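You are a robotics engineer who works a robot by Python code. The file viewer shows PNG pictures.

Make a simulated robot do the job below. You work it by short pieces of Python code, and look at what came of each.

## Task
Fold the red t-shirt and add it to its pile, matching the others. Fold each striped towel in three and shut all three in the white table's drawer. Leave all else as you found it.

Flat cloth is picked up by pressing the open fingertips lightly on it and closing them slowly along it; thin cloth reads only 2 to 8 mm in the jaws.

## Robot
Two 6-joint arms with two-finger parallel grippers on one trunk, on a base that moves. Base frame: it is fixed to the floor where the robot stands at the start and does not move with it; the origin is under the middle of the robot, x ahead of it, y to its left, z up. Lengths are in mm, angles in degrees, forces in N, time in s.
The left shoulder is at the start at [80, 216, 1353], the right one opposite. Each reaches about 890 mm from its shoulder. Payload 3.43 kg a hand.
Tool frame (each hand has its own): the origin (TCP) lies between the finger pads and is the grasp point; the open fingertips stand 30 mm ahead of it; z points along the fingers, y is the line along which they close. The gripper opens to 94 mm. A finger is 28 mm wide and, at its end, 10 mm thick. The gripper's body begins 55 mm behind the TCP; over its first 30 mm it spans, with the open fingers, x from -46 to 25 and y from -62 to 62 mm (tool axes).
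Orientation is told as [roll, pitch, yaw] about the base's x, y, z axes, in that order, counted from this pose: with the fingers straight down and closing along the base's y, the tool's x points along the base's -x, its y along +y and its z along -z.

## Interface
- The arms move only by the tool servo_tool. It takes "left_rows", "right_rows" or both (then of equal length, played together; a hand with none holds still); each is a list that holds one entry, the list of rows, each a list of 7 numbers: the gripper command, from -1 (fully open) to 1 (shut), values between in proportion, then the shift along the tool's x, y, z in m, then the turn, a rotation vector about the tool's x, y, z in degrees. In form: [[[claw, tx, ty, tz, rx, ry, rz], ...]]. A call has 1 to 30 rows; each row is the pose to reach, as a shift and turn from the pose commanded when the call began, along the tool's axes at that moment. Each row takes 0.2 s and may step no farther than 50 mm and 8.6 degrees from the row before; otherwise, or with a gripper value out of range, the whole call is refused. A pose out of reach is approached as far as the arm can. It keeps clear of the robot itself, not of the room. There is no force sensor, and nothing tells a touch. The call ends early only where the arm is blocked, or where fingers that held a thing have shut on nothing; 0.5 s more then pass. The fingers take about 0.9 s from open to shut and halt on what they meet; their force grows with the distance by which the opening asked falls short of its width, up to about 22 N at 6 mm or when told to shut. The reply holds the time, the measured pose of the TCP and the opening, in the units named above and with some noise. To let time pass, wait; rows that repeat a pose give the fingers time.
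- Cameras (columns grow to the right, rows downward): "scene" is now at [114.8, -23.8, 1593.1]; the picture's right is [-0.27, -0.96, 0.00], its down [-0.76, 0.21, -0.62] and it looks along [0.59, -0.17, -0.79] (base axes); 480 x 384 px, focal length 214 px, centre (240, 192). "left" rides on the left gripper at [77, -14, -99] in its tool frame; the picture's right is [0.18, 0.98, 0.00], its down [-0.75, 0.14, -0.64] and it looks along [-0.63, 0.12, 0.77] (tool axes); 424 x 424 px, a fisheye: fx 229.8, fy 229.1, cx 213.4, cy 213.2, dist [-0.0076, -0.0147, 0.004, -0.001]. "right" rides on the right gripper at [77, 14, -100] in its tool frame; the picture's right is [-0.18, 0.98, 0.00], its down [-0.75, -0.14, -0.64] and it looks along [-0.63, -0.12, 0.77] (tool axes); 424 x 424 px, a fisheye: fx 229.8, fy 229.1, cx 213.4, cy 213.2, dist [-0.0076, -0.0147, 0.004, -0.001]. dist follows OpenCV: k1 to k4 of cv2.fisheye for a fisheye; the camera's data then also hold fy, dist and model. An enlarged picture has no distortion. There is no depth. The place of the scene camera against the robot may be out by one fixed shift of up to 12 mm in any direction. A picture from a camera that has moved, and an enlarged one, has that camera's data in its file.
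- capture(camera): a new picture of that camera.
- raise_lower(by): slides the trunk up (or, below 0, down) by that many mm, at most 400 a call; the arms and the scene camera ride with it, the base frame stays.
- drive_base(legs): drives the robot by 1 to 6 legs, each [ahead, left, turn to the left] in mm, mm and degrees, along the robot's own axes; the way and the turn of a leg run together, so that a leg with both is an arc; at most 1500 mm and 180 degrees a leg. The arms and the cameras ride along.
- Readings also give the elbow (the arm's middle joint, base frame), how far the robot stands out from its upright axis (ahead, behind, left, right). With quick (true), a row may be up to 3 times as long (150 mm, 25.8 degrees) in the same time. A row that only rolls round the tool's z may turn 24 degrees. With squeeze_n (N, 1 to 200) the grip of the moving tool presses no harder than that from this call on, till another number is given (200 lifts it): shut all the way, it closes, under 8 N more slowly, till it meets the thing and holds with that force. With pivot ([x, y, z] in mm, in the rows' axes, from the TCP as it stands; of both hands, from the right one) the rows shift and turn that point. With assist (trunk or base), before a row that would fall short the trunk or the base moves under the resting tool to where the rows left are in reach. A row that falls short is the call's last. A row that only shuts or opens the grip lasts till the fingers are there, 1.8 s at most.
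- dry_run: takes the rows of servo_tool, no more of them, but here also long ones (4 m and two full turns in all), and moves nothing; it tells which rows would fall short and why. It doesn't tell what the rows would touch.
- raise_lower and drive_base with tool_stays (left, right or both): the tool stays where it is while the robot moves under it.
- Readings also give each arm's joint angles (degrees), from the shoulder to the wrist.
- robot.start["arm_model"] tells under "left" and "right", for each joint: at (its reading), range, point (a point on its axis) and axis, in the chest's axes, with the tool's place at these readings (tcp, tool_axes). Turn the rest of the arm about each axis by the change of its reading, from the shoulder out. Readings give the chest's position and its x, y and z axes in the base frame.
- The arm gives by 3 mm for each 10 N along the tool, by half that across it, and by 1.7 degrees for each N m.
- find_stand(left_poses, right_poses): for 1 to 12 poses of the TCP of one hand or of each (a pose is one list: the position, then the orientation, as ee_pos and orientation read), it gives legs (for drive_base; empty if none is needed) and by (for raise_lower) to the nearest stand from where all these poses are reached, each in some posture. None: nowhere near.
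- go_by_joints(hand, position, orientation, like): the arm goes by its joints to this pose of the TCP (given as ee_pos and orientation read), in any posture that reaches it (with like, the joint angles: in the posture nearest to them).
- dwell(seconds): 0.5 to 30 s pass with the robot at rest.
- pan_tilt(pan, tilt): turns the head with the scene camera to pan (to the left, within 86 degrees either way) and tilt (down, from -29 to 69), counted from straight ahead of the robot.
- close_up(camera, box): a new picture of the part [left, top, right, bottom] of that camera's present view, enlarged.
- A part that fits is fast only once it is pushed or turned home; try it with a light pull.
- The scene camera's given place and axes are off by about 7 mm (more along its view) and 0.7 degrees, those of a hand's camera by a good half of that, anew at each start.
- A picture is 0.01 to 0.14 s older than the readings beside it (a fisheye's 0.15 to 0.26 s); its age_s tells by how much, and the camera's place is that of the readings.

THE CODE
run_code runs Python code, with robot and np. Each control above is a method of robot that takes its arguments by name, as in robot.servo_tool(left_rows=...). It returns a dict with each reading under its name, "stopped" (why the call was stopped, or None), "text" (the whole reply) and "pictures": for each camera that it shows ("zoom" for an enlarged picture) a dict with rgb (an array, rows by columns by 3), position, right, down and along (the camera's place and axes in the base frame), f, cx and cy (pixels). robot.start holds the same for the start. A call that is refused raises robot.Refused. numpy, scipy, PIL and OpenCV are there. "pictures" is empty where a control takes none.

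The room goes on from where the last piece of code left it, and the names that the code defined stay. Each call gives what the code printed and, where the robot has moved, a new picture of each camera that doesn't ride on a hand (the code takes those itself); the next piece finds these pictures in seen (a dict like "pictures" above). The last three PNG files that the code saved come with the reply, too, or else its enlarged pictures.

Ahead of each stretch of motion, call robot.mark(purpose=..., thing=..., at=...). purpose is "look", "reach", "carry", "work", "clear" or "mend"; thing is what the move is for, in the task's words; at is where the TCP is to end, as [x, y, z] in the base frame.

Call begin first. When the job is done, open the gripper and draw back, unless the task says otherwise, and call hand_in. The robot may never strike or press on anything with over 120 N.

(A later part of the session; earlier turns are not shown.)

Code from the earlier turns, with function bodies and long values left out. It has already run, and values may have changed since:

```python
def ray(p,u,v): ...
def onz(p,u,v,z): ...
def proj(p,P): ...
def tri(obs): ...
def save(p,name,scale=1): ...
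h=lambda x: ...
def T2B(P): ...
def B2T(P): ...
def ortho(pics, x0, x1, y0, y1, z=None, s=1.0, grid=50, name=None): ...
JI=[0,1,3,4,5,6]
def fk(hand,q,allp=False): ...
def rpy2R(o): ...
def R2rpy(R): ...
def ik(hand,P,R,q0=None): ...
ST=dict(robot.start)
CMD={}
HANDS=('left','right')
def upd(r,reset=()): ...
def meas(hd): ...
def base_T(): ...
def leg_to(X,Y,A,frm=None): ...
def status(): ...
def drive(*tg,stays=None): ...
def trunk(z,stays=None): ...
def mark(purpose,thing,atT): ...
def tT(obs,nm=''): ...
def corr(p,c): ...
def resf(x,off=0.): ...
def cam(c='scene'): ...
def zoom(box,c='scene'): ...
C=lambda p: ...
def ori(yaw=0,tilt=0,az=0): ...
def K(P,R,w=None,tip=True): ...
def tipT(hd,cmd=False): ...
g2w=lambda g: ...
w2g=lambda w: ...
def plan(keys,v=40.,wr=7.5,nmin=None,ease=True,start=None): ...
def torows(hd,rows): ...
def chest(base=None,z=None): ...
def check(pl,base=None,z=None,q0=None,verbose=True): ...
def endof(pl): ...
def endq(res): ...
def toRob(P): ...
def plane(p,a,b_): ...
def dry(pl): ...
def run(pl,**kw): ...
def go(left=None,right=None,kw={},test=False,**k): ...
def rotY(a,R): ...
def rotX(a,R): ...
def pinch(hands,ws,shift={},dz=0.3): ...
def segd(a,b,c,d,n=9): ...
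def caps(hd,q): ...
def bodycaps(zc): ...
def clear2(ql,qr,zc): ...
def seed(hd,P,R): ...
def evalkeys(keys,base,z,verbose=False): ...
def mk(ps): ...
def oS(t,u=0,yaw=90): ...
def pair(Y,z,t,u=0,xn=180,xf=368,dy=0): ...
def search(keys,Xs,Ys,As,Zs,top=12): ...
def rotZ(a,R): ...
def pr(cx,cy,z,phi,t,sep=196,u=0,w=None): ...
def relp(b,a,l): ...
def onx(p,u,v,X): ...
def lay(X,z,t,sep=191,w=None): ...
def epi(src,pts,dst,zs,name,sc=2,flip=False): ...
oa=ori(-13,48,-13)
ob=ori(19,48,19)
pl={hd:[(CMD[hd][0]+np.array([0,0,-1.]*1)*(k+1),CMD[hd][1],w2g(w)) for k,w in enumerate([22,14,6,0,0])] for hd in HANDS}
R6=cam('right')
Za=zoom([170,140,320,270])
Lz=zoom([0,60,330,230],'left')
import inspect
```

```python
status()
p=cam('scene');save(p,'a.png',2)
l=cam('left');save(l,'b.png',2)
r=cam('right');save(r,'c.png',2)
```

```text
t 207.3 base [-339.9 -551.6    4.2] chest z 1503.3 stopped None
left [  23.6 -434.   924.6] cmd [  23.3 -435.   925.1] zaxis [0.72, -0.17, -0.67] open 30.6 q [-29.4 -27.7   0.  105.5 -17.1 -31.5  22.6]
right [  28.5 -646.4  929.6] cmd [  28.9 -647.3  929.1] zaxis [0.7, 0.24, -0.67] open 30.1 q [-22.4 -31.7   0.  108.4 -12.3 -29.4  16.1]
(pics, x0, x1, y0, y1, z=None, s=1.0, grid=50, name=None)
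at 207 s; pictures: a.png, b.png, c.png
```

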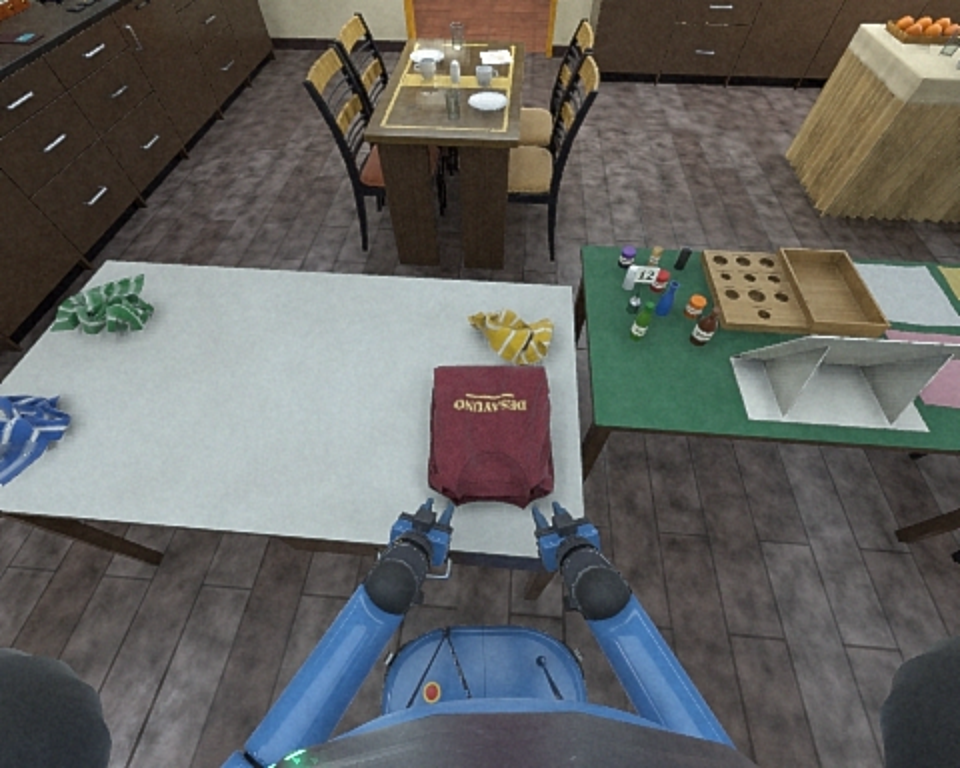

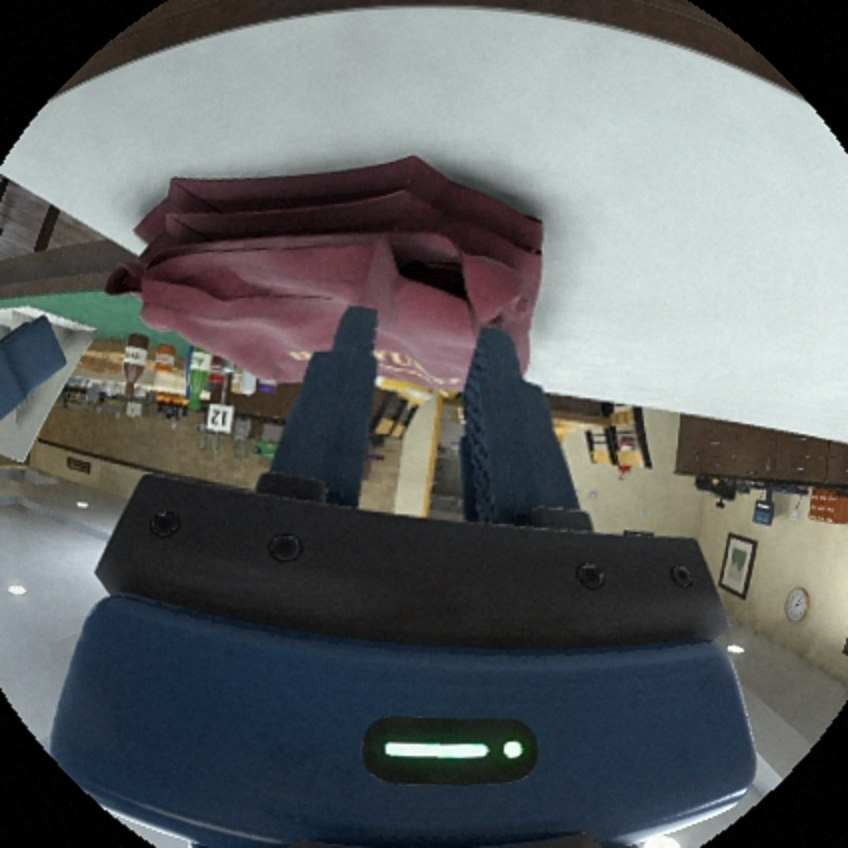

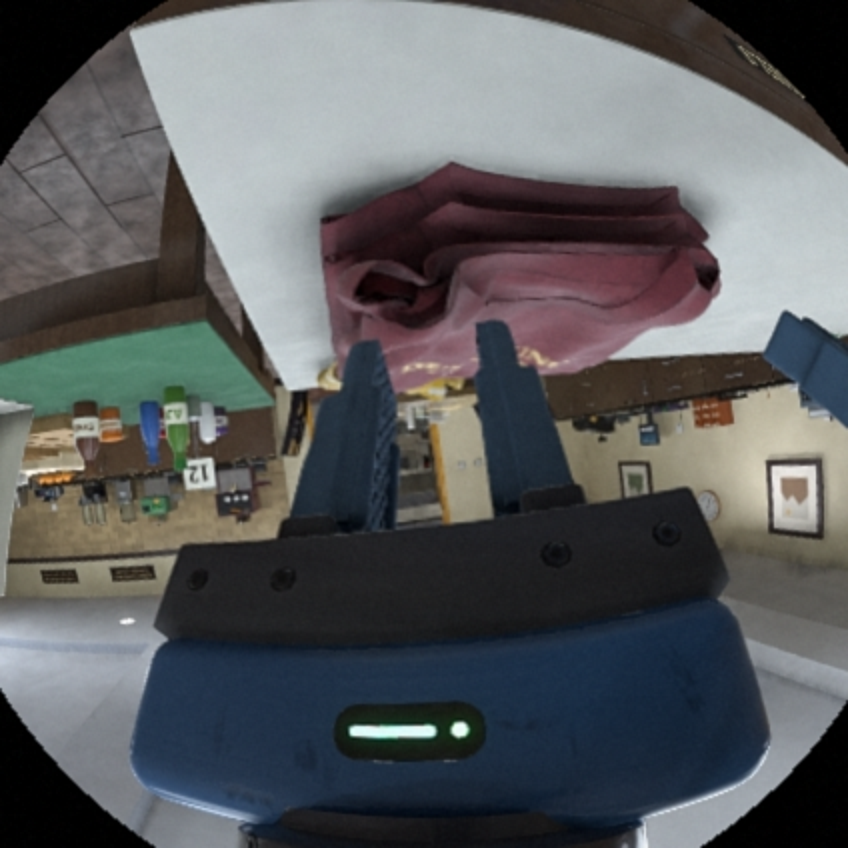

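```python
zy=zoom([222,138,292,194]);save(zy,'a.png',2)
zg=zoom([16,124,86,180]);save(zg,'b.png',2)
zb=zoom([0,186,75,246]);save(zb,'c.png',2)
print({k:v for k,v in ST.items()})
```

```text
{'stopped': None, 'text': "t: 207.3\nleft_ee_pos: [936.9, -363.3, 924.6]\nleft_orientation: [0.1, -48.0, 8.3]\nleft_opening: 30.6\nleft_joint angles: [-29.4, -27.7, 0.0, 105.5, -17.1, -31.5, 22.6]\nleft_elbow: [484.0, -367.0, 1165.0]\nright_ee_pos: [1018.7, -559.4, 929.6]\nright_orientation: [-0.1, -48.1, 40.3]\nright_opening: 30.1\nright_joint angles: [-22.4, -31.7, 0.0, 108.4, -12.3, -29.4, 16.1]\nright_elbow: [702.0, -882.0, 1176.0]\nleft joints allow a turn about the tool's z of: [190.0, -150.0]\nright joints allow a turn about the tool's z of: [150.0, -190.0]\ntrunk travel left (down, up): [-835.0, 5.0]\nrobot x, y, heading: [641.1, -605.0, 25.5]\nstands out: [410.0, 390.0, 350.0, 370.0]\nchest position: [642.1, -604.5, 1503.3]\nchest axes: [[0.8997, 0.4365, -0.0001], [-0.4365, 0.8997, 0.0], [0.0001, 0.0, 1.0]]\nhead pan, tilt: [0.0, 56.0]", 't': 207.3, 'left_ee_pos': [936.9, -363.3, 924.6], 'left_orientation': [0.1, -48.0, 8.3], 'left_opening': 30.6, 'left_joint angles': [-29.4, -27.7, 0.0, 105.5, -17.1, -31.5, 22.6], 'left_elbow': [484.0, -367.0, 1165.0], 'right_ee_pos': [1018.7, -559.4, 929.6], 'right_orientation': [-0.1, -48.1, 40.3], 'right_opening': 30.1, 'right_joint angles': [-22.4, -31.7, 0.0, 108.4, -12.3, -29.4, 16.1], 'right_elbow': [702.0, -882.0, 1176.0], 'trunk travel left (down, up)': [-835.0, 5.0], 'robot x, y, heading': [641.1, -605.0, 25.5], 'stands out': [410.0, 390.0, 350.0, 370.0], 'chest position': [642.1, -604.5, 1503.3], 'chest axes': [[0.8997, 0.4365, -0.0001], [-0.4365, 0.8997, 0.0], [0.0001, 0.0, 1.0]], 'head pan, tilt': [0.0, 56.0], 'pictures': {'scene':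 {'position': array([ 114.8,  -23.8, 1593.1]), 'right': array([-0.3, -1. ,  0. ]), 'down': array([-0.8,  0.2, -0.6]), 'along': array([ 0.6, -0.2, -0.8]), 'f': 213.6, 'cx': 240.0, 'cy': 192.0, 'age_s': 0.034, 'rgb': array([[[ 66,  69,  71],
        [ 52,  53,  54],
        [ 72,  71,  73],
        ...,
        [123,  94,  53],
        [115,  89,  45],
        [110,  85,  43]],

       [[ 64,  65,  68],
        [ 49,  50,  51],
        [ 69,  70,  72],
        ...,
        [113,  88,  50],
        [109,  85,  46],
        [106,  80,  39]],

       [[ 55,  55,  57],
        [ 45,  47,  46],
        [ 69,  71,  72],
        ...,
        [112,  95,  68],
        [115,  98,  72],
        [ 97,  75,  47]],

       ...,

       [[ 83,  78,  77],
        [ 80,  73,  71],
        [ 81,  76,  75],
        ...,
        [ 40,  73, 125],
        [ 38,  73, 125],
        [ 39,  76, 128]],

       [[ 83,  76,  76],
        [ 80,  73,  73],
        [ 82,  78,  76],
        ...,
        [ 38,  72, 126],
        [ 37,  74, 125],
        [ 38,  77, 126]],

       [[ 84,  80,  76],
        [ 81,  77,  77],
        [ 82,  78,  78],
        ...,
        [ 41,  75, 127],
        [ 38,  73, 126],
        [ 36,  75, 125]]], shape=(384, 480, 3), dtype=uint8)}, 'right': {'position': array([ 404.4, -412.3,  987. ]), 'right': array([0.2, 1. , 0. ]), 'down': array([ 0.8, -0.1,  0.6]), 'along': array([ 0.6, -0.1, -0.8]), 'f': 229.8, 'cx': 213.4, 'cy': 213.2, 'fy': 229.1, 'dist': array([-0., -0.,  0., -0.]), 'model': 'fisheye', 'age_s': 0.197, 'rgb': array([[[2, 1, 3],
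        [0, 0, 0],
        [0, 0, 0],
        ...,
        [0, 0, 0],
        [0, 0, 0],
        [0, 0, 0]],

       [[3, 2, 2],
        [0, 1, 0],
        [0, 1, 1],
        ...,
        [1, 1, 0],
        [0, 0, 0],
        [0, 0, 0]],

       [[2, 1, 2],
        [2, 2, 2],
        [2, 2, 2],
        ...,
        [0, 0, 0],
        [1, 0, 0],
        [1, 0, 1]],

       ...,

       [[0, 0, 0],
        [0, 0, 0],
        [0, 0, 0],
        ...,
        [1, 1, 1],
        [2, 2, 2],
        [1, 1, 0]],

       [[0, 1, 1],
        [0, 0, 0],
        [0, 0, 0],
        ...,
        [1, 0, 1],
        [2, 1, 2],
        [1, 2, 1]],

       [[0, 0, 0],
        [0, 0, 0],
        [0, 0, 0],
        ...,
        [0, 0, 0],
        [0, 0, 0],
        [0, 1, 0]]], shape=(424, 424, 3), dtype=uint8)}, 'left': {'position': array([381.7,  33. , 991.5]), 'right': array([-0.2,  1. , -0. ]), 'down': array([0.8, 0.1, 0.6]), 'along': array([ 0.6,  0.1, -0.8]), 'f': 229.8, 'cx': 213.4, 'cy': 213.2, 'fy': 229.1, 'dist': array([-0., -0.,  0., -0.]), 'model': 'fisheye', 'age_s': 0.194, 'rgb': array([[[0, 0, 0],
        [1, 0, 0],
        [0, 0, 0],
        ...,
        [0, 0, 0],
        [0, 0, 0],
        [0, 0, 0]],

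       [[0, 0, 0],
        [0, 0, 0],
        [0, 0, 0],
        ...,
        [0, 0, 0],
        [0, 2, 1],
        [0, 2, 0]],

       [[0, 0, 0],
        [1, 0, 0],
        [2, 2, 1],
        ...,
        [0, 0, 0],
        [0, 1, 1],
        [0, 0, 0]],

       ...,

       [[0, 0, 0],
        [0, 0, 0],
        [0, 0, 0],
        ...,
        [2, 3, 2],
        [0, 2, 1],
        [0, 0, 0]],

       [[0, 0, 0],
        [0, 0, 0],
        [1, 0, 1],
        ...,
        [0, 0, 1],
        [2, 1, 1],
        [3, 2, 1]],

       [[0, 0, 0],
        [0, 0, 0],
        [1, 1, 2],
        ...,
        [0, 0, 0],
        [0, 0, 0],
        [3, 3, 0]]], shape=(424, 424, 3), dtype=uint8)}}, 'arm_model': {'left': {'at': [-24.06, 11.46, 0.0, 101.91, -0.01, -113.35, 24.09], 'range': [[-107.0, 107.0], [-66.0, 124.0], [0.0, 0.0], [2.0, 147.0], [-164.0, 164.0], [-115.0, 115.0], [-172.0, 172.0]], 'point': [[79.7, 215.7, 102.1], [79.7, 215.7, 0.2], [99.5, 206.9, -106.3], [178.7, 171.5, -347.6], [277.3, 127.5, -341.3], [458.2, 46.7, -255.5], [458.3, 46.7, -325.5]], 'axis': [[-0.0002, 0.0001, 1.0], [-0.4078, -0.9131, 0.0], [0.0, 0.0, 0.0], [-0.4078, -0.9131, 0.0], [-0.8381, 0.3743, -0.3969], [-0.4077, -0.9131, -0.0001], [-0.0006, 0.0001, 1.0]], 'slides': [False, False, False, False, False, False, False], 'tcp': [458.3, 46.7, -460.5], 'tool_axes': [[-1.0, -0.0006, -0.0006], [-0.0006, 1.0, -0.0001], [0.0006, -0.0001, -1.0]]}, 'right': {'at': [27.81, 17.17, 0.0, 92.95, 0.02, -110.17, -27.8], 'range': [[-107.0, 107.0], [-66.0, 124.0], [0.0, 0.0], [2.0, 147.0], [-164.0, 164.0], [-115.0, 115.0], [-172.0, 172.0]], 'point': [[79.7, -215.5, 102.1], [79.7, -215.5, 0.2], [108.1, -230.5, -103.6], [205.7, -282.0, -335.1], [301.3, -332.4, -334.9], [480.6, -427.0, -260.5], [480.6, -427.0, -330.5]], 'axis':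 [[0.0002, -0.0001, -1.0], [-0.4666, -0.8845, 0.0], [0.0, 0.0, 0.0], [-0.4666, -0.8845, 0.0], [0.8304, -0.4381, 0.3442], [-0.4665, -0.8845, -0.0003], [-0.0004, 0.0006, -1.0]], 'slides': [False, False, False, False, False, False, False], 'tcp': [480.6, -426.9, -465.5], 'tool_axes': [[-1.0, 0.0002, 0.0004], [0.0002, 1.0, 0.0006], [-0.0004, 0.0006, -1.0]]}}, "left joints allow a turn about the tool's z of": [190.0, -150.0], "right joints allow a turn about the tool's z of": [150.0, -190.0], 'left hand out of reach, approached as far as the arm can': "row 11 (row 11: the arm would meet the robot's body; short by 16.0 mm and 0.0 degrees)", 'stopped in leg 2': "the robot was blocked (the scanner: something stands in the base's way); the commanded pose is now the measured one"}
at 207 s; pictures: a.png, b.png, c.png
```

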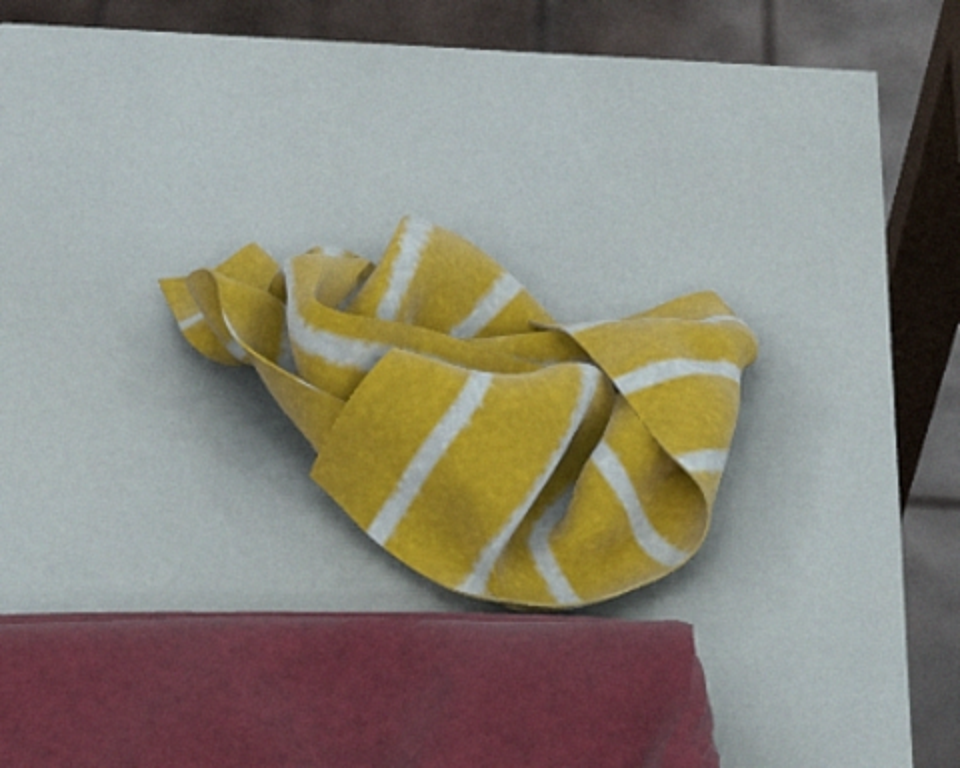

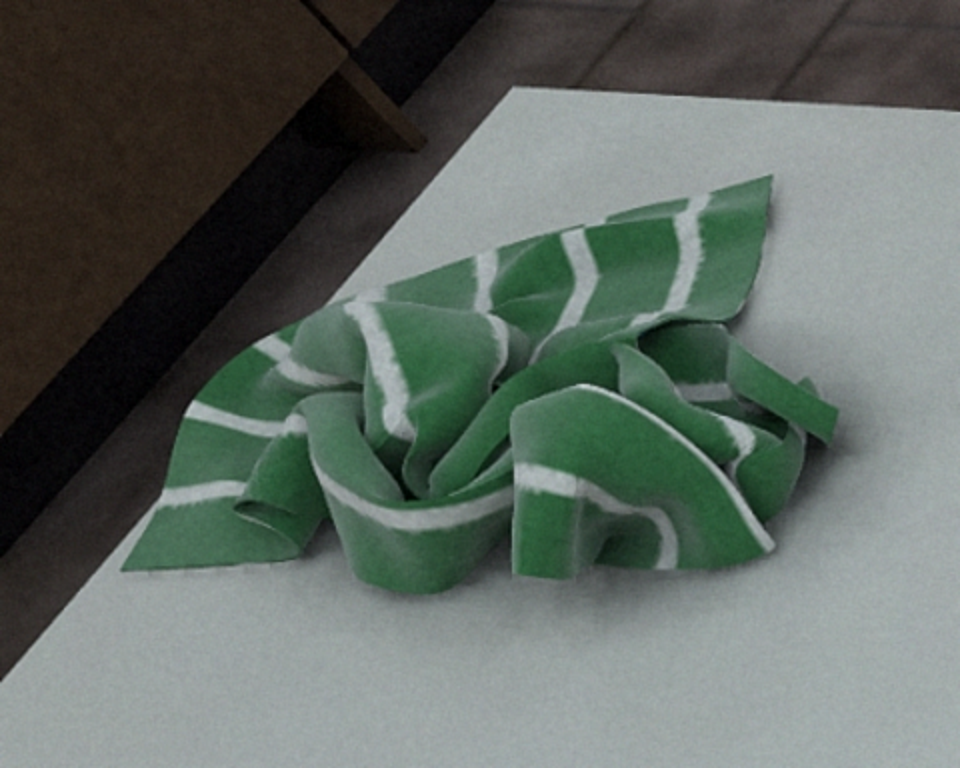

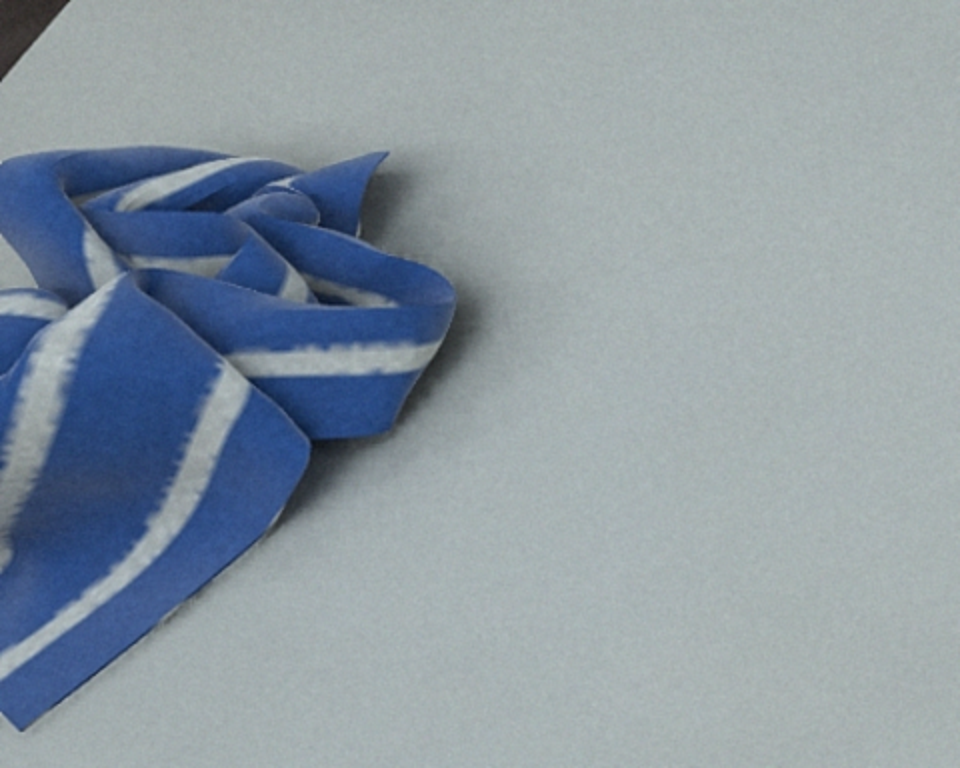

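```python
zy0=zy;zg0=zg;zb0=zb
b=base_T()
kl=[K((30,-400,1020),ori(-6,48,-6),40),K((*relp(b,400,230),1150),ori(4,50,4),50)]
kr=[K((35,-660,1020),ori(10,48,10),40),K((*relp(b,430,-240),1150),ori(-5,48,-5),50)]
pl=go(left=kl,right=kr,test=True)
```

```text
left hand would fall short: row 8, 9 (row 8: joint 3 at its end (1 is at the shoulder); short by 28.0 mm and 2.0 degrees; no clear posture reaches the last pose from here; it does with the base -71.0 mm ahead and 71.0 to the left; it does with the tool turned by [6.0, -14.0, 0.0] degrees about the base axes; with assist the robot looks for a place from which the rows are in reach)
right hand would fall short: row 8, 9 (row 8: joint 3 at its end (1 is at the shoulder); short by 19.0 mm and 1.0 degrees; no clear posture reaches the last pose from here; it does with the base 0.0 mm ahead and 100.0 to the left; it does with the tool turned by [-10.0, -3.0, -11.0] degrees about the base axes; with assist the robot looks for a place from which the rows are in reach)
left 9 rows, max err 19.4 bad [7, 8] qmin [-29.9 -35.8 109.9 -17.6 -63.9  -7.3] qmax [  6.4 -29.3 147.    6.7 -34.7  23.8] maxstep 9
right 9 rows, max err 4.3 bad [7, 8] qmin [-29.  -37.9 112.4 -22.9 -76.8   8.8] qmax [ -0.8 -22.6 147.   -8.1 -32.7  31.5] maxstep 8
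at 207 s; pictures: scene
```

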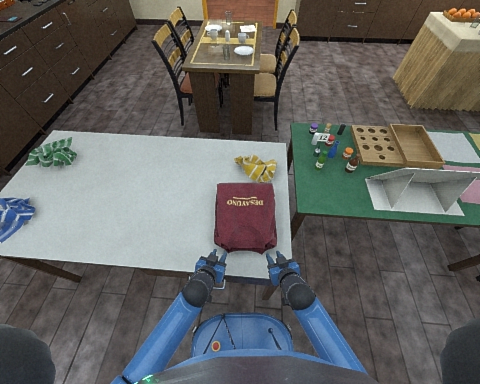

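```python
b=base_T()
kl=[K((50,-405,990),ori(-8,48,-8),40),K((*relp(b,490,230),1130),ori(4,45,4),50)]
kr=[K((55,-660,990),ori(12,48,12),40),K((*relp(b,510,-260),1130),ori(-5,45,-5),50)]
mark('reach','yellow striped towel',(520,-520,850))
go(left=kl,right=kr)
drive((-205,-130,12))
upd(robot.pan_tilt(pan=-30,tilt=50))
status()
p=cam();save(p,'a.png',2)
uv=proj(p,T2B([590,-560,830]))[0];print(uv)
zy1=zoom([uv[0]-40,uv[1]-32,uv[0]+40,uv[1]+32]);save(zy1,'b.png',2)
r1=cam('right');save(r1,'c.png',2)
```

```text
t 214.8 base [-211.7 -119.5   12.3] chest z 1503.3 stopped None
left [ 201.5  204.1 1150.5] cmd [ 201.7  205.7 1149.9] zaxis [0.69, 0.14, -0.71] open 49.6 q [  3.4 -11.    0.  136.7   2.9 -80.7  -3.1]
right [ 321.4 -267.7 1150.4] cmd [ 321.8 -266.  1150.4] zaxis [0.71, 0.03, -0.71] open 49.9 q [  4.   -8.    0.  133.9  -4.1 -81.    4.4]
[276.  190.4]
at 215 s; pictures: scene, a.png, b.png, c.png
```

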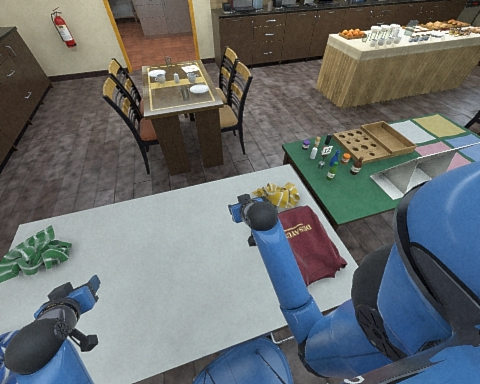

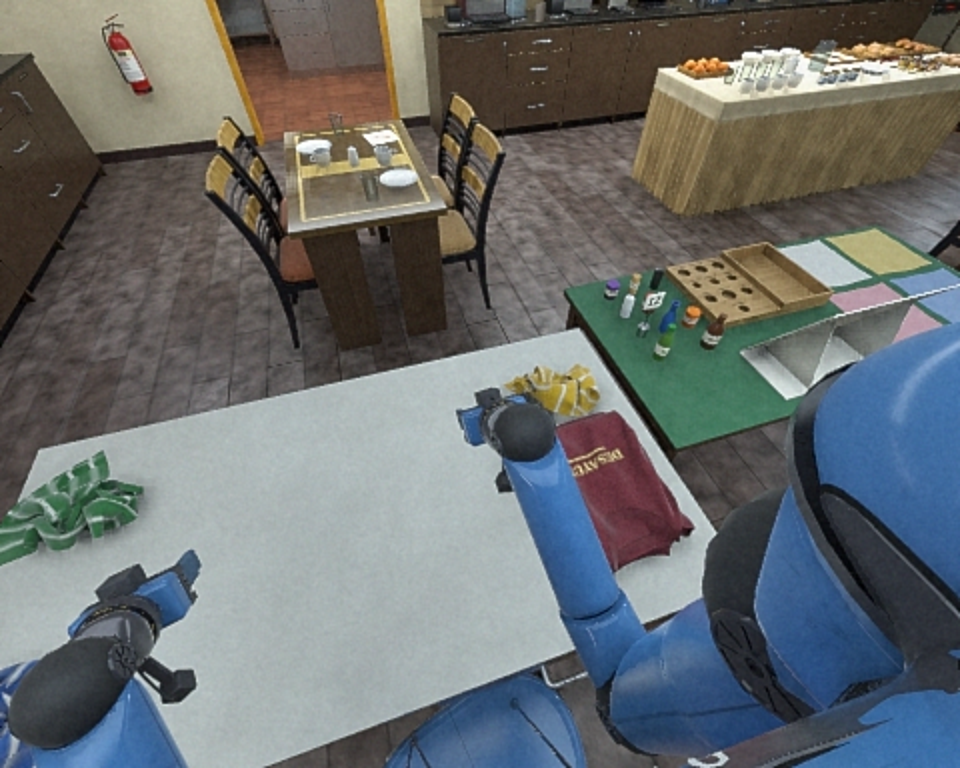

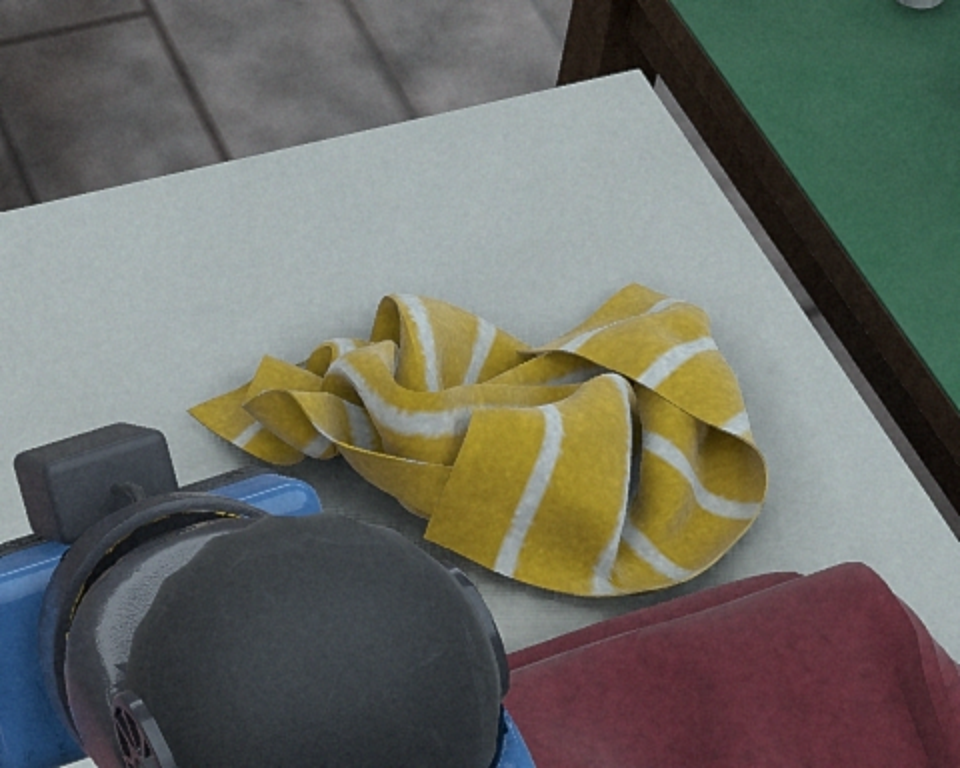

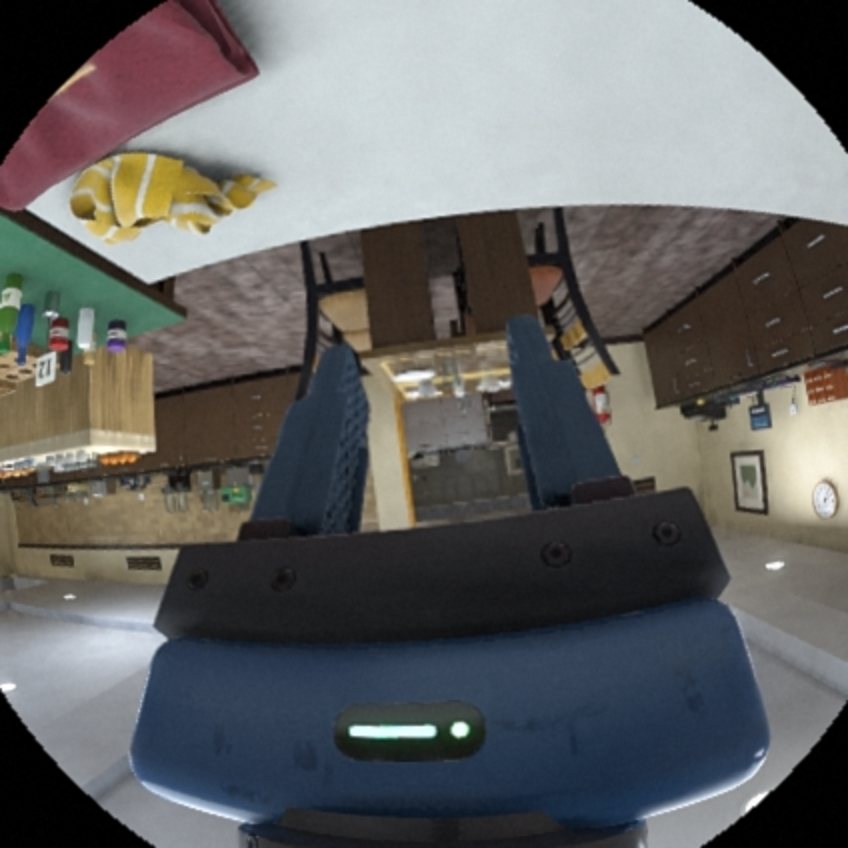

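```python
A=tT([(zy0,311,478),(zy1,424,538)],'A')
B=tT([(zy0,529,324),(zy1,518,351)],'B')
C=tT([(zy0,159,279),(zy1,187,411)],'C')
tT([(zy0,252,243),(zy1,266,355)],'D?')
tT([(zy0,394,349),(zy1,474,410)],'A top')
tT([(zy0,380,545),(zy1,504,573)],'A s1 low')
tT([(zy0,481,373),(zy1,550,407)],'A s1 top')
tT([(zy0,472,592),(zy1,603,594)],'A s2 low')
tT([(zy0,570,329),(zy1,570,351)],'B s1')
tT([(zy0,620,387),(zy1,645,383)],'B s2')
tT([(zy0,688,463),(zy1,735,432)],'B s3')
tT([(zy0,181,327),(zy1,238,445)],'C s1')
zr=zoom([25,55,150,140],'right');save(np.rot90(zr['rgb'],2),'a.png',2);print(zr['rgb'].shape)
```

```text
A [ 526.5 -506.5  812.5] [1.3 1.3]
B [ 612.6 -591.7  815. ] [1.7 1.7]
C [ 639.2 -435.3  801. ] [0.6 0.6]
D? [ 642.  -474.9  823.3] [1.1 1.1]
A top [ 553.4 -536.6  860.6] [0.9 0.9]
A s1 low [ 502.1 -535.6  804.1] [2. 2.]
A s1 top [ 547.  -570.9  856.8] [1.1 1.1]
A s2 low [ 478.  -572.2  806.2] [0.7 0.7]
B s1 [ 593.6 -606.9  832.2] [0.4 0.4]
B s2 [ 558.7 -626.6  839.5] [1.3 1.3]
B s3 [ 521.2 -652.7  838.8] [0.5 0.5]
C s1 [ 605.5 -447.8  809.5] [1. 1.]
(424, 424, 3)
at 215 s; pictures: a.png
```

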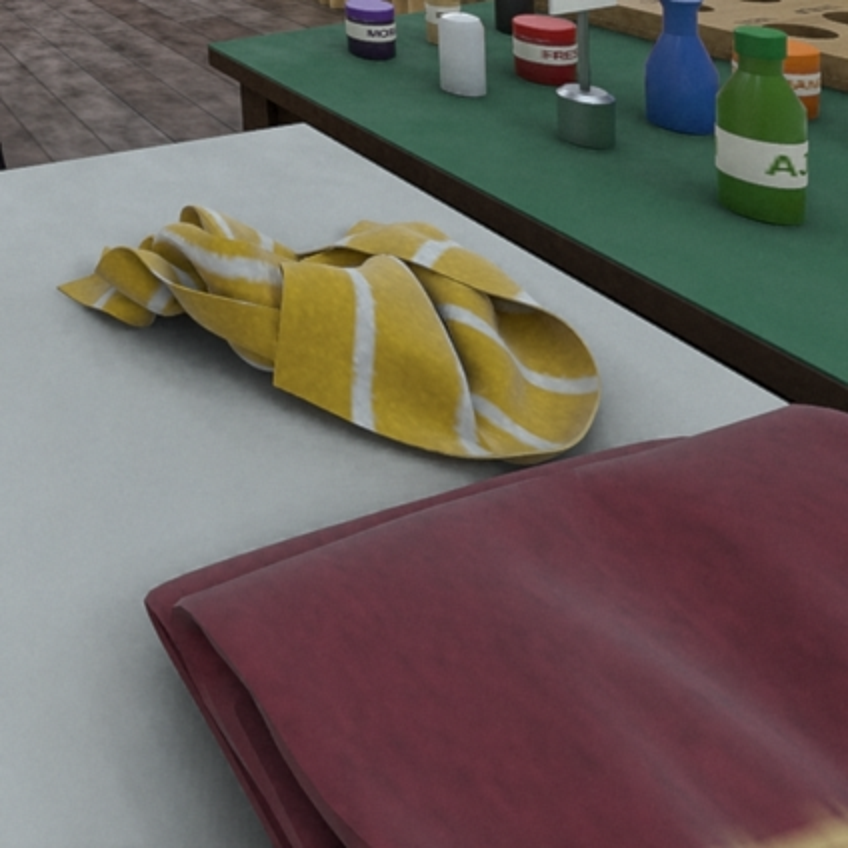

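```python
tT([(zy0,187,277),(zy1,243,406)],'loop tip')
tT([(zy0,203,270),(zy1,283,390)],'loop top')
tT([(zy0,240,365),(zy1,285,465)],'low fold')
def reach1(hd,keys,base,z,verbose=True):
    c,Rc=chest(base,z);q=None;out=[]
    for k in keys:
        P=Rc.T@(k[0]-c);R=Rc.T@k[1]
        q,e=ik(hd,P,R,seed(hd,P,R) if q is None else q);out.append((e,q.copy()))
        if verbose: print('  err %.1f'%e,q[JI])
    return out
def cp(C,az,w,inside,t,z=None,taz=None):
    """corner pinch: closing along azimuth az (pointing out of the corner); inner face `inside` mm in from the corner"""
    e=np.array([np.cos(np.radians(az)),np.sin(np.radians(az))]);c=np.array(C[:2])-e*(inside-w/2)
    return c
for z in (1330,1280,1240,1200):
  for t in (30,36,42):
    print(z,t,end='');reach1('right',[K((645,-450,807),ori(-28,t,-28))],base_T(),z)
```

```text
loop tip [ 609.  -450.2  834.4] [0.1 0.1]
loop top [ 587.7 -459.4  863.8] [1.3 1.3]
low fold [ 604.1 -472.   788.1] [0.2 0.2]
1330 30  err 22.1 [ 20.   56.5  12.4 -14.8 -37.7  28.9]
1330 36  err 13.6 [ 19.3  55.2  12.6 -20.9 -33.3  34.6]
1330 42  err 7.0 [ 18.5  53.6  12.6 -29.7 -28.8  42.9]
1280 30  err 4.4 [ 19.7  60.9  12.5 -14.1 -45.   27.9]
1280 36  err 0.0 [ 19.   51.9  28.6 -16.8 -47.7  29. ]
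1280 42  err 0.0 [ 18.3  46.   37.4 -20.6 -45.4  31.4]
1240 30  err 0.0 [ 19.7  55.4  31.3 -11.9 -58.9  24.2]
1240 36  err 0.0 [ 19.   48.8  42.  -14.6 -57.6  25.5]
1240 42  err 0.0 [ 18.3  44.1  48.3 -18.  -53.9  27.5]
1200 30  err 0.0 [ 19.7  54.   41.5 -11.  -67.5  22.3]
1200 36  err 0.0 [ 19.   48.4  49.9 -13.6 -64.9  23.4]
1200 42  err 0.0 [ 18.3  43.9  55.7 -16.6 -60.8  25. ]
at 215 s; pictures: none, as the robot has not moved
```

```python
print(B2T(ST['left_elbow']),B2T(ST['right_elbow']))
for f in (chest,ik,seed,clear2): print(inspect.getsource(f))
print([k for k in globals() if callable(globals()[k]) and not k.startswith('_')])
```

```text
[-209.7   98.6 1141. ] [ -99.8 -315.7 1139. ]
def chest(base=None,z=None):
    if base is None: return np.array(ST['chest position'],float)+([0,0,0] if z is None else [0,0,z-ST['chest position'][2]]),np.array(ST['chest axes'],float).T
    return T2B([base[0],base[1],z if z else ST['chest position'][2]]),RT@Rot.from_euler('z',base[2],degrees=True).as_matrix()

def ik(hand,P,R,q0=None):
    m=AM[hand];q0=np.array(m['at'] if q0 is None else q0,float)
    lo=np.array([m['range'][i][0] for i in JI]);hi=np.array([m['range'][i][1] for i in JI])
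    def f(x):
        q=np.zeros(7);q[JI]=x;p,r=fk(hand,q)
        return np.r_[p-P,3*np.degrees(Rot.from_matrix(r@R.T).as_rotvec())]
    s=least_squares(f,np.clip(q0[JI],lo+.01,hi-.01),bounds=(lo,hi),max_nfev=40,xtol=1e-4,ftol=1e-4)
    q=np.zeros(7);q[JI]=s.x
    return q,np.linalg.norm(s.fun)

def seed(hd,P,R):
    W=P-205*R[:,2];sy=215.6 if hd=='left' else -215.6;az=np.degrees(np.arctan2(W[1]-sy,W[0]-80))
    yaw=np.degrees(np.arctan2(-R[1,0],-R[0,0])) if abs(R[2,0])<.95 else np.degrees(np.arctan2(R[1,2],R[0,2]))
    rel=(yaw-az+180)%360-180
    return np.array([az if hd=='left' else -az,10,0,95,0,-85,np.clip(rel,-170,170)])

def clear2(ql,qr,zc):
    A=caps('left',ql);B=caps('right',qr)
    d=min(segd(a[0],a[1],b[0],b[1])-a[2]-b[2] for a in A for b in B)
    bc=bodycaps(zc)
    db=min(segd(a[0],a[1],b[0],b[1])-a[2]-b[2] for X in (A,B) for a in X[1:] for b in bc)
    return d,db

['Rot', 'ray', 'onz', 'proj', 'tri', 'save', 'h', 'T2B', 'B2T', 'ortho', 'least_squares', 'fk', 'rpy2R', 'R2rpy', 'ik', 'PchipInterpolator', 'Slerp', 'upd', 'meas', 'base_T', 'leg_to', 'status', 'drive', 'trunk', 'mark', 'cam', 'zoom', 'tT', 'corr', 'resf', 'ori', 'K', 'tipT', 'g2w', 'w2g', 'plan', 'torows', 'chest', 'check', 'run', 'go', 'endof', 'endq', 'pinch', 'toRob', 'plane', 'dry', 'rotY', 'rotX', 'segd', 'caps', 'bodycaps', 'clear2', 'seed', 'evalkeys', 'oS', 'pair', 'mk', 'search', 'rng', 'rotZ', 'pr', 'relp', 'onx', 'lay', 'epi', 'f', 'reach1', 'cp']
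at 215 s; pictures: none, as the robot has not moved
```

```python
def u2(a): return np.array([np.cos(np.radians(a)),np.sin(np.radians(a)),0])
mark('reach','yellow striped towel',(640,-443,830))
trunk(1250)
Rg=ori(-20,30,-20)
tgt=np.array([639,-435,0])-u2(70)*(27-17)+u2(-20)*9
print(tgt)
go(right=[K((500,-325,905),ori(-8,37,-8),40),K((*(tgt+u2(70)*45)[:2],845),Rg,34)],v=[45,35])
status()
r2=cam('right');save(np.rot90(r2['rgb'],2),'a.png',2)
def zat(P,c,half,name=None,rot=False,sc=2):
    p=cam(c);uv=proj(p['raw'],T2B(P))[0];H,W=p['rgb'].shape[:2];hx=half;hy=half*H/W
    u=np.clip(uv[0],hx,W-hx);v=np.clip(uv[1],hy,H-hy)
    z=zoom([u-hx,v-hy,u+hx,v+hy],c)
    if name: save(np.rot90(z['rgb'],2) if rot else z,name,sc)
    return z
zr2=zat((625,-445,815),'right',70,'b.png')
zs2=zat((600,-500,820),'scene',45,'c.png')
```

```text
[ 644.  -447.5    0. ]
t 221.7 base [-211.7 -119.5   12.3] chest z 1250.1 stopped None
left [201.3 204.1 897.5] cmd [202.  204.2 898.2] zaxis [0.69, 0.14, -0.71] open 49.6 q [  3.4 -11.    0.  136.7   3.  -80.7  -3.2]
right [ 643.7 -399.6  870.9] cmd [ 645.3 -400.1  871. ] zaxis [0.47, -0.17, -0.87] open 33.0 q [ 17.   54.4   0.   38.5  -8.4 -64.1  17.3]
at 222 s; pictures: scene, a.png, b.png, c.png
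```

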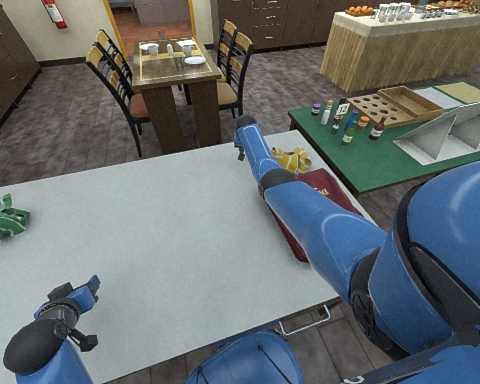

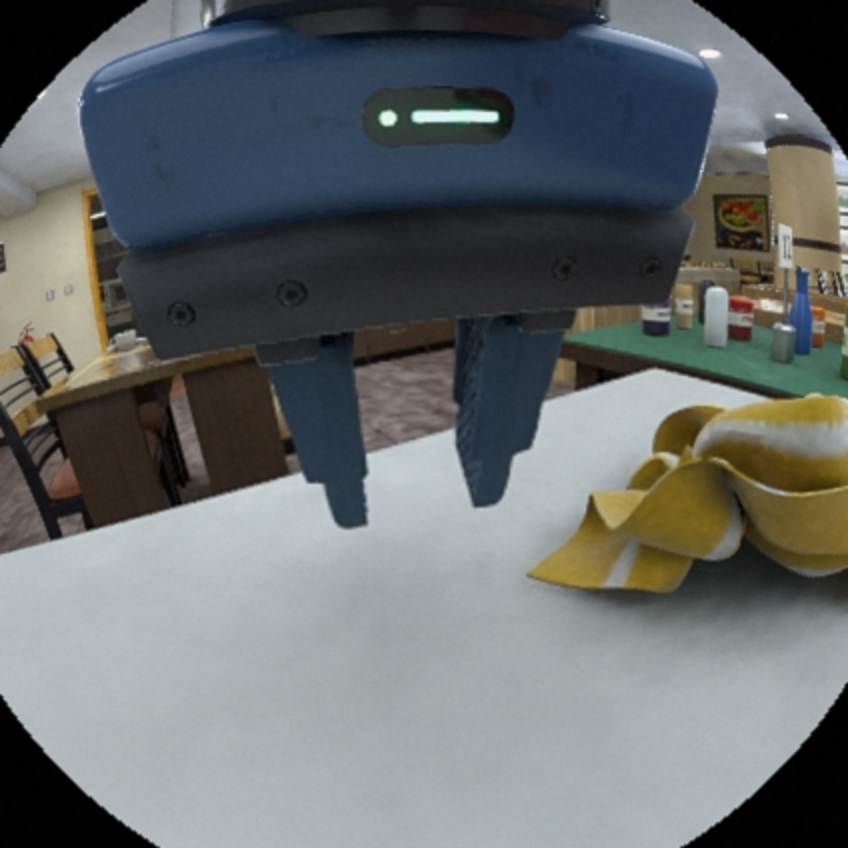

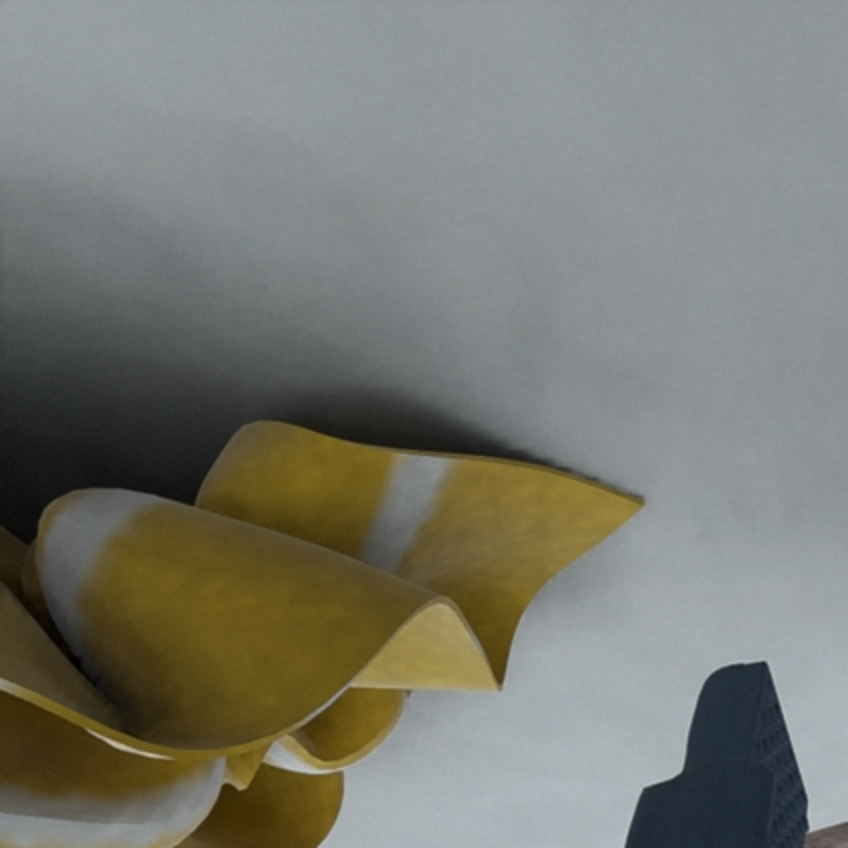

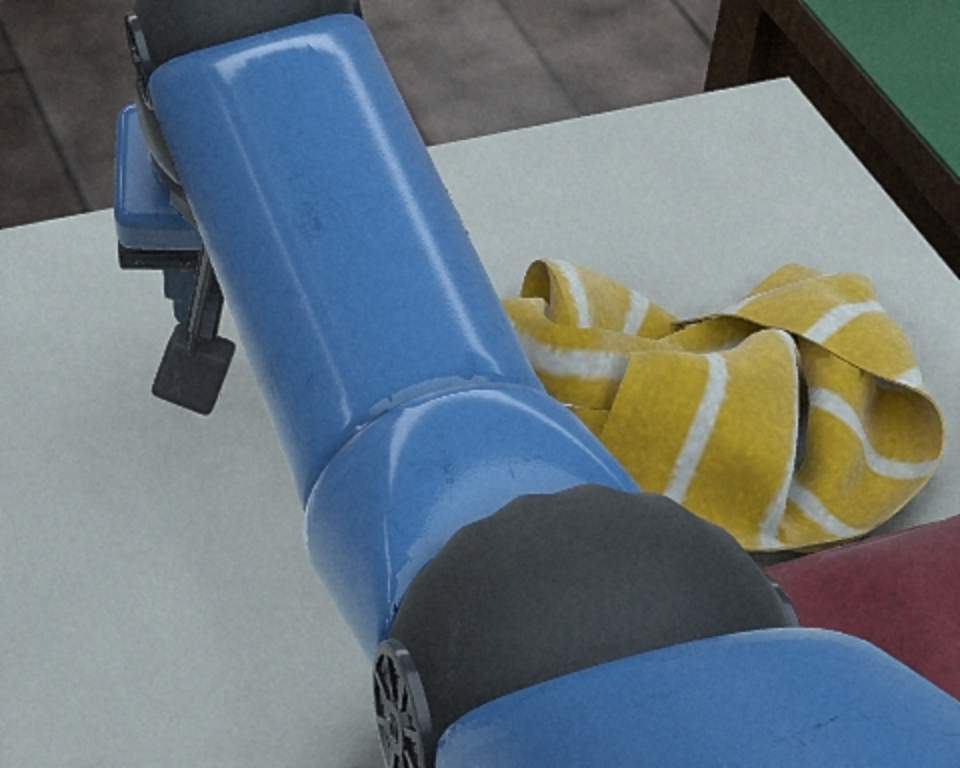

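```python
C=tT([(zr2,645,502),(zy0,159,279),(zy1,187,411)],'C')
print(B2T(onz(zr2,h(645),h(502),802)))
tT([(zr2,501,689),(zy0,252,243),(zy1,266,355)],'D')
tT([(zr2,441,598),(zy0,187,277),(zy1,243,406)],'loop')
tT([(zr2,425,453),(zy0,181,327),(zy1,238,445)],'s1')
```

```text
C [ 636.7 -435.2  804.7] [1.1 1.3 0.9]
[ 640.3 -438.4  802. ]
D [ 641.4 -474.7  824.6] [0.9 1.6 0.7]
loop [ 610.3 -450.3  833.3] [0.6 0.2 0.6]
s1 [ 604.2 -447.7  812. ] [1.3 1.7 0.6]
at 222 s; pictures: none, as the robot has not moved
```

```python
tgt=np.array([638,-436,0])-u2(70)*(29-17)+u2(-20)*10
def at(p,z): return (p[0],p[1],z)
mark('reach','yellow striped towel',at(tgt,832))
go(right=[K(at(tgt+u2(70)*24,827),Rg,34),K(at(tgt+u2(70)*3,822),Rg,34),K(at(tgt,806.5),Rg,34)],v=[20,14,9],ease=False)
status()
z1=zat((630,-445,815),'right',70,'a.png',rot=True)
pinch(['right'],[22,12,0,0],shift={'right':[0,0,0.5]})
status()
z2=zat((630,-445,815),'right',70,'b.png',rot=True)
```

```text
t 223.2 base [-211.7 -119.5   12.3] chest z 1250.1 stopped None
left [201.1 204.2 897.5] cmd [202.  204.2 898.2] zaxis [0.69, 0.14, -0.71] open 49.6 q [  3.4 -11.    0.  136.7   3.  -80.7  -3.2]
right [ 627.3 -445.2  834. ] cmd [ 629.2 -445.6  832.5] zaxis [0.47, -0.17, -0.87] open 33.0 q [ 21.3  51.8   0.   37.   -6.4 -59.4  13. ]
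t 229.5 base [-211.7 -119.5   12.3] chest z 1250.1 stopped None
left [201.  204.1 897.6] cmd [202.  204.2 898.2] zaxis [0.69, 0.14, -0.71] open 49.6 q [  3.4 -11.    0.  136.7   3.  -80.7  -3.2]
right [ 627.8 -444.7  834.2] cmd [ 629.2 -445.6  833.3] zaxis [0.47, -0.17, -0.86] open 0.0 q [ 21.2  51.7   0.   37.2  -6.3 -59.2  13.1]
at 230 s; pictures: scene, a.png, b.png
```

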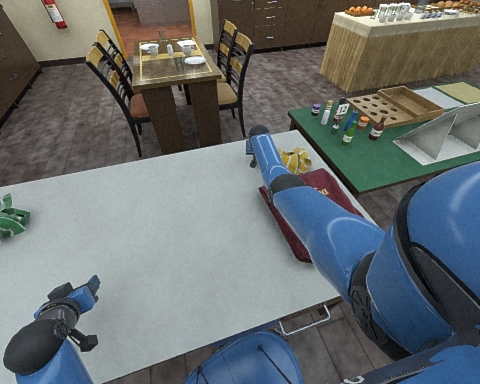

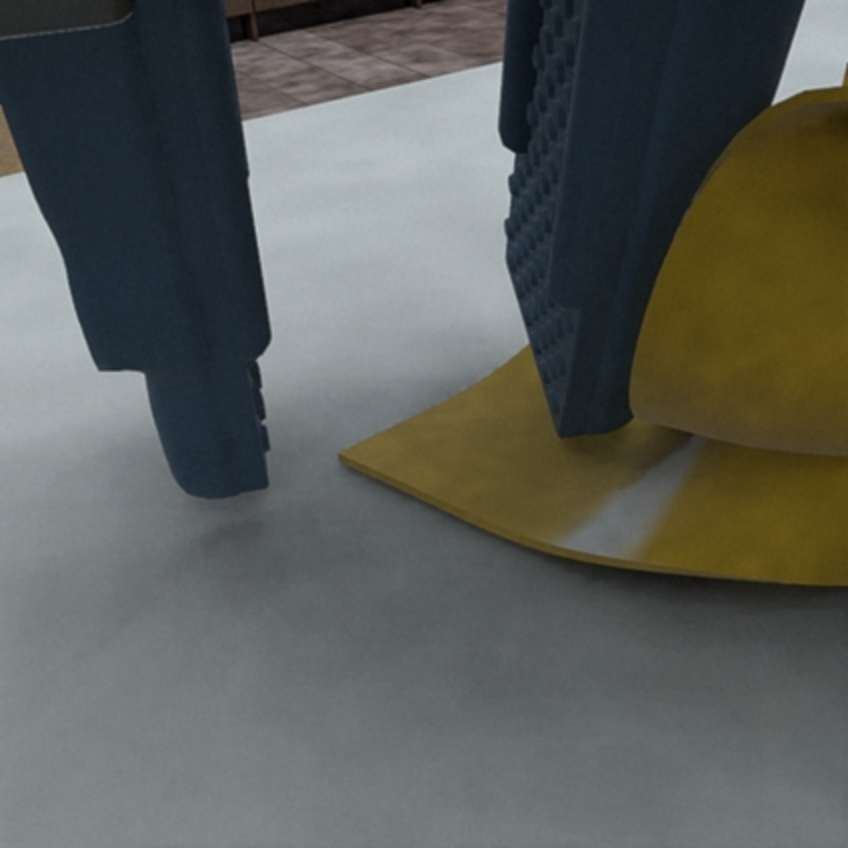

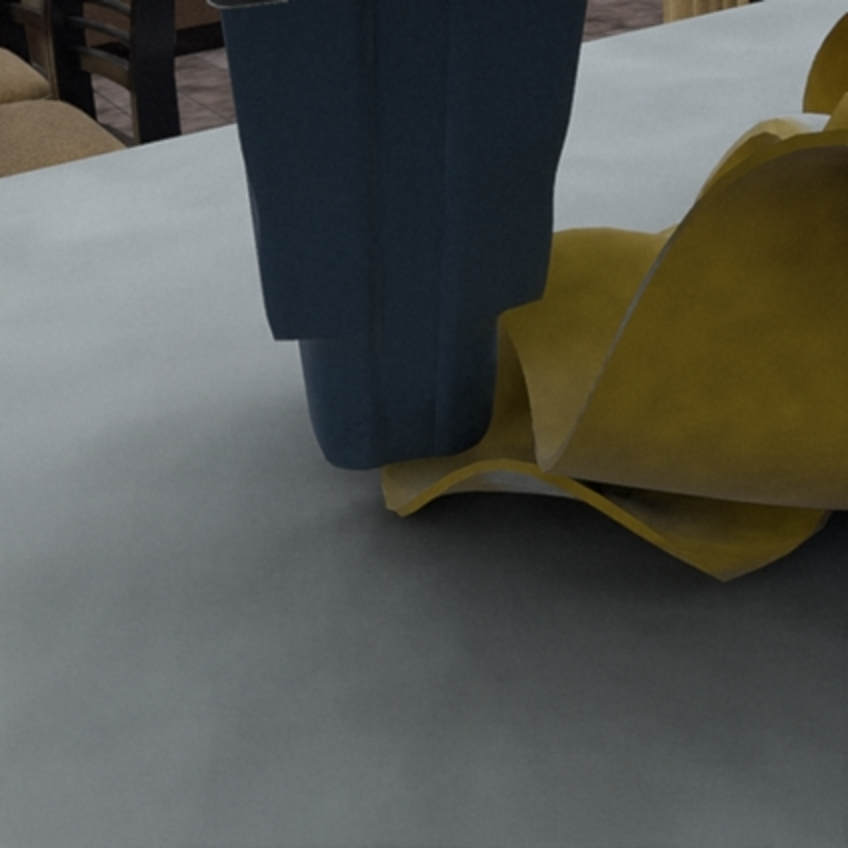

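```python
mark('carry','yellow striped towel',(590,-370,940))
go(right=[K((640,-440,835),Rg),K((615,-385,915),ori(-15,36,-15))],v=[18,32])
status()
z2=zat(tipT('right')-[0,10,20],'right',90,'b.png',rot=True)
```

```text
t 231.2 base [-211.7 -119.5   12.3] chest z 1250.1 stopped None
left [201.4 204.1 897.5] cmd [202.  204.2 898.2] zaxis [0.69, 0.14, -0.71] open 49.6 q [  3.4 -11.    0.  136.7   3.  -80.7  -3.2]
right [ 596.  -379.8  939.2] cmd [ 598.  -380.4  939.3] zaxis [0.57, -0.15, -0.81] open 0.0 q [ 15.9  40.9   0.   75.1  -6.7 -80.7  10.5]
at 231 s; pictures: scene, b.png
```

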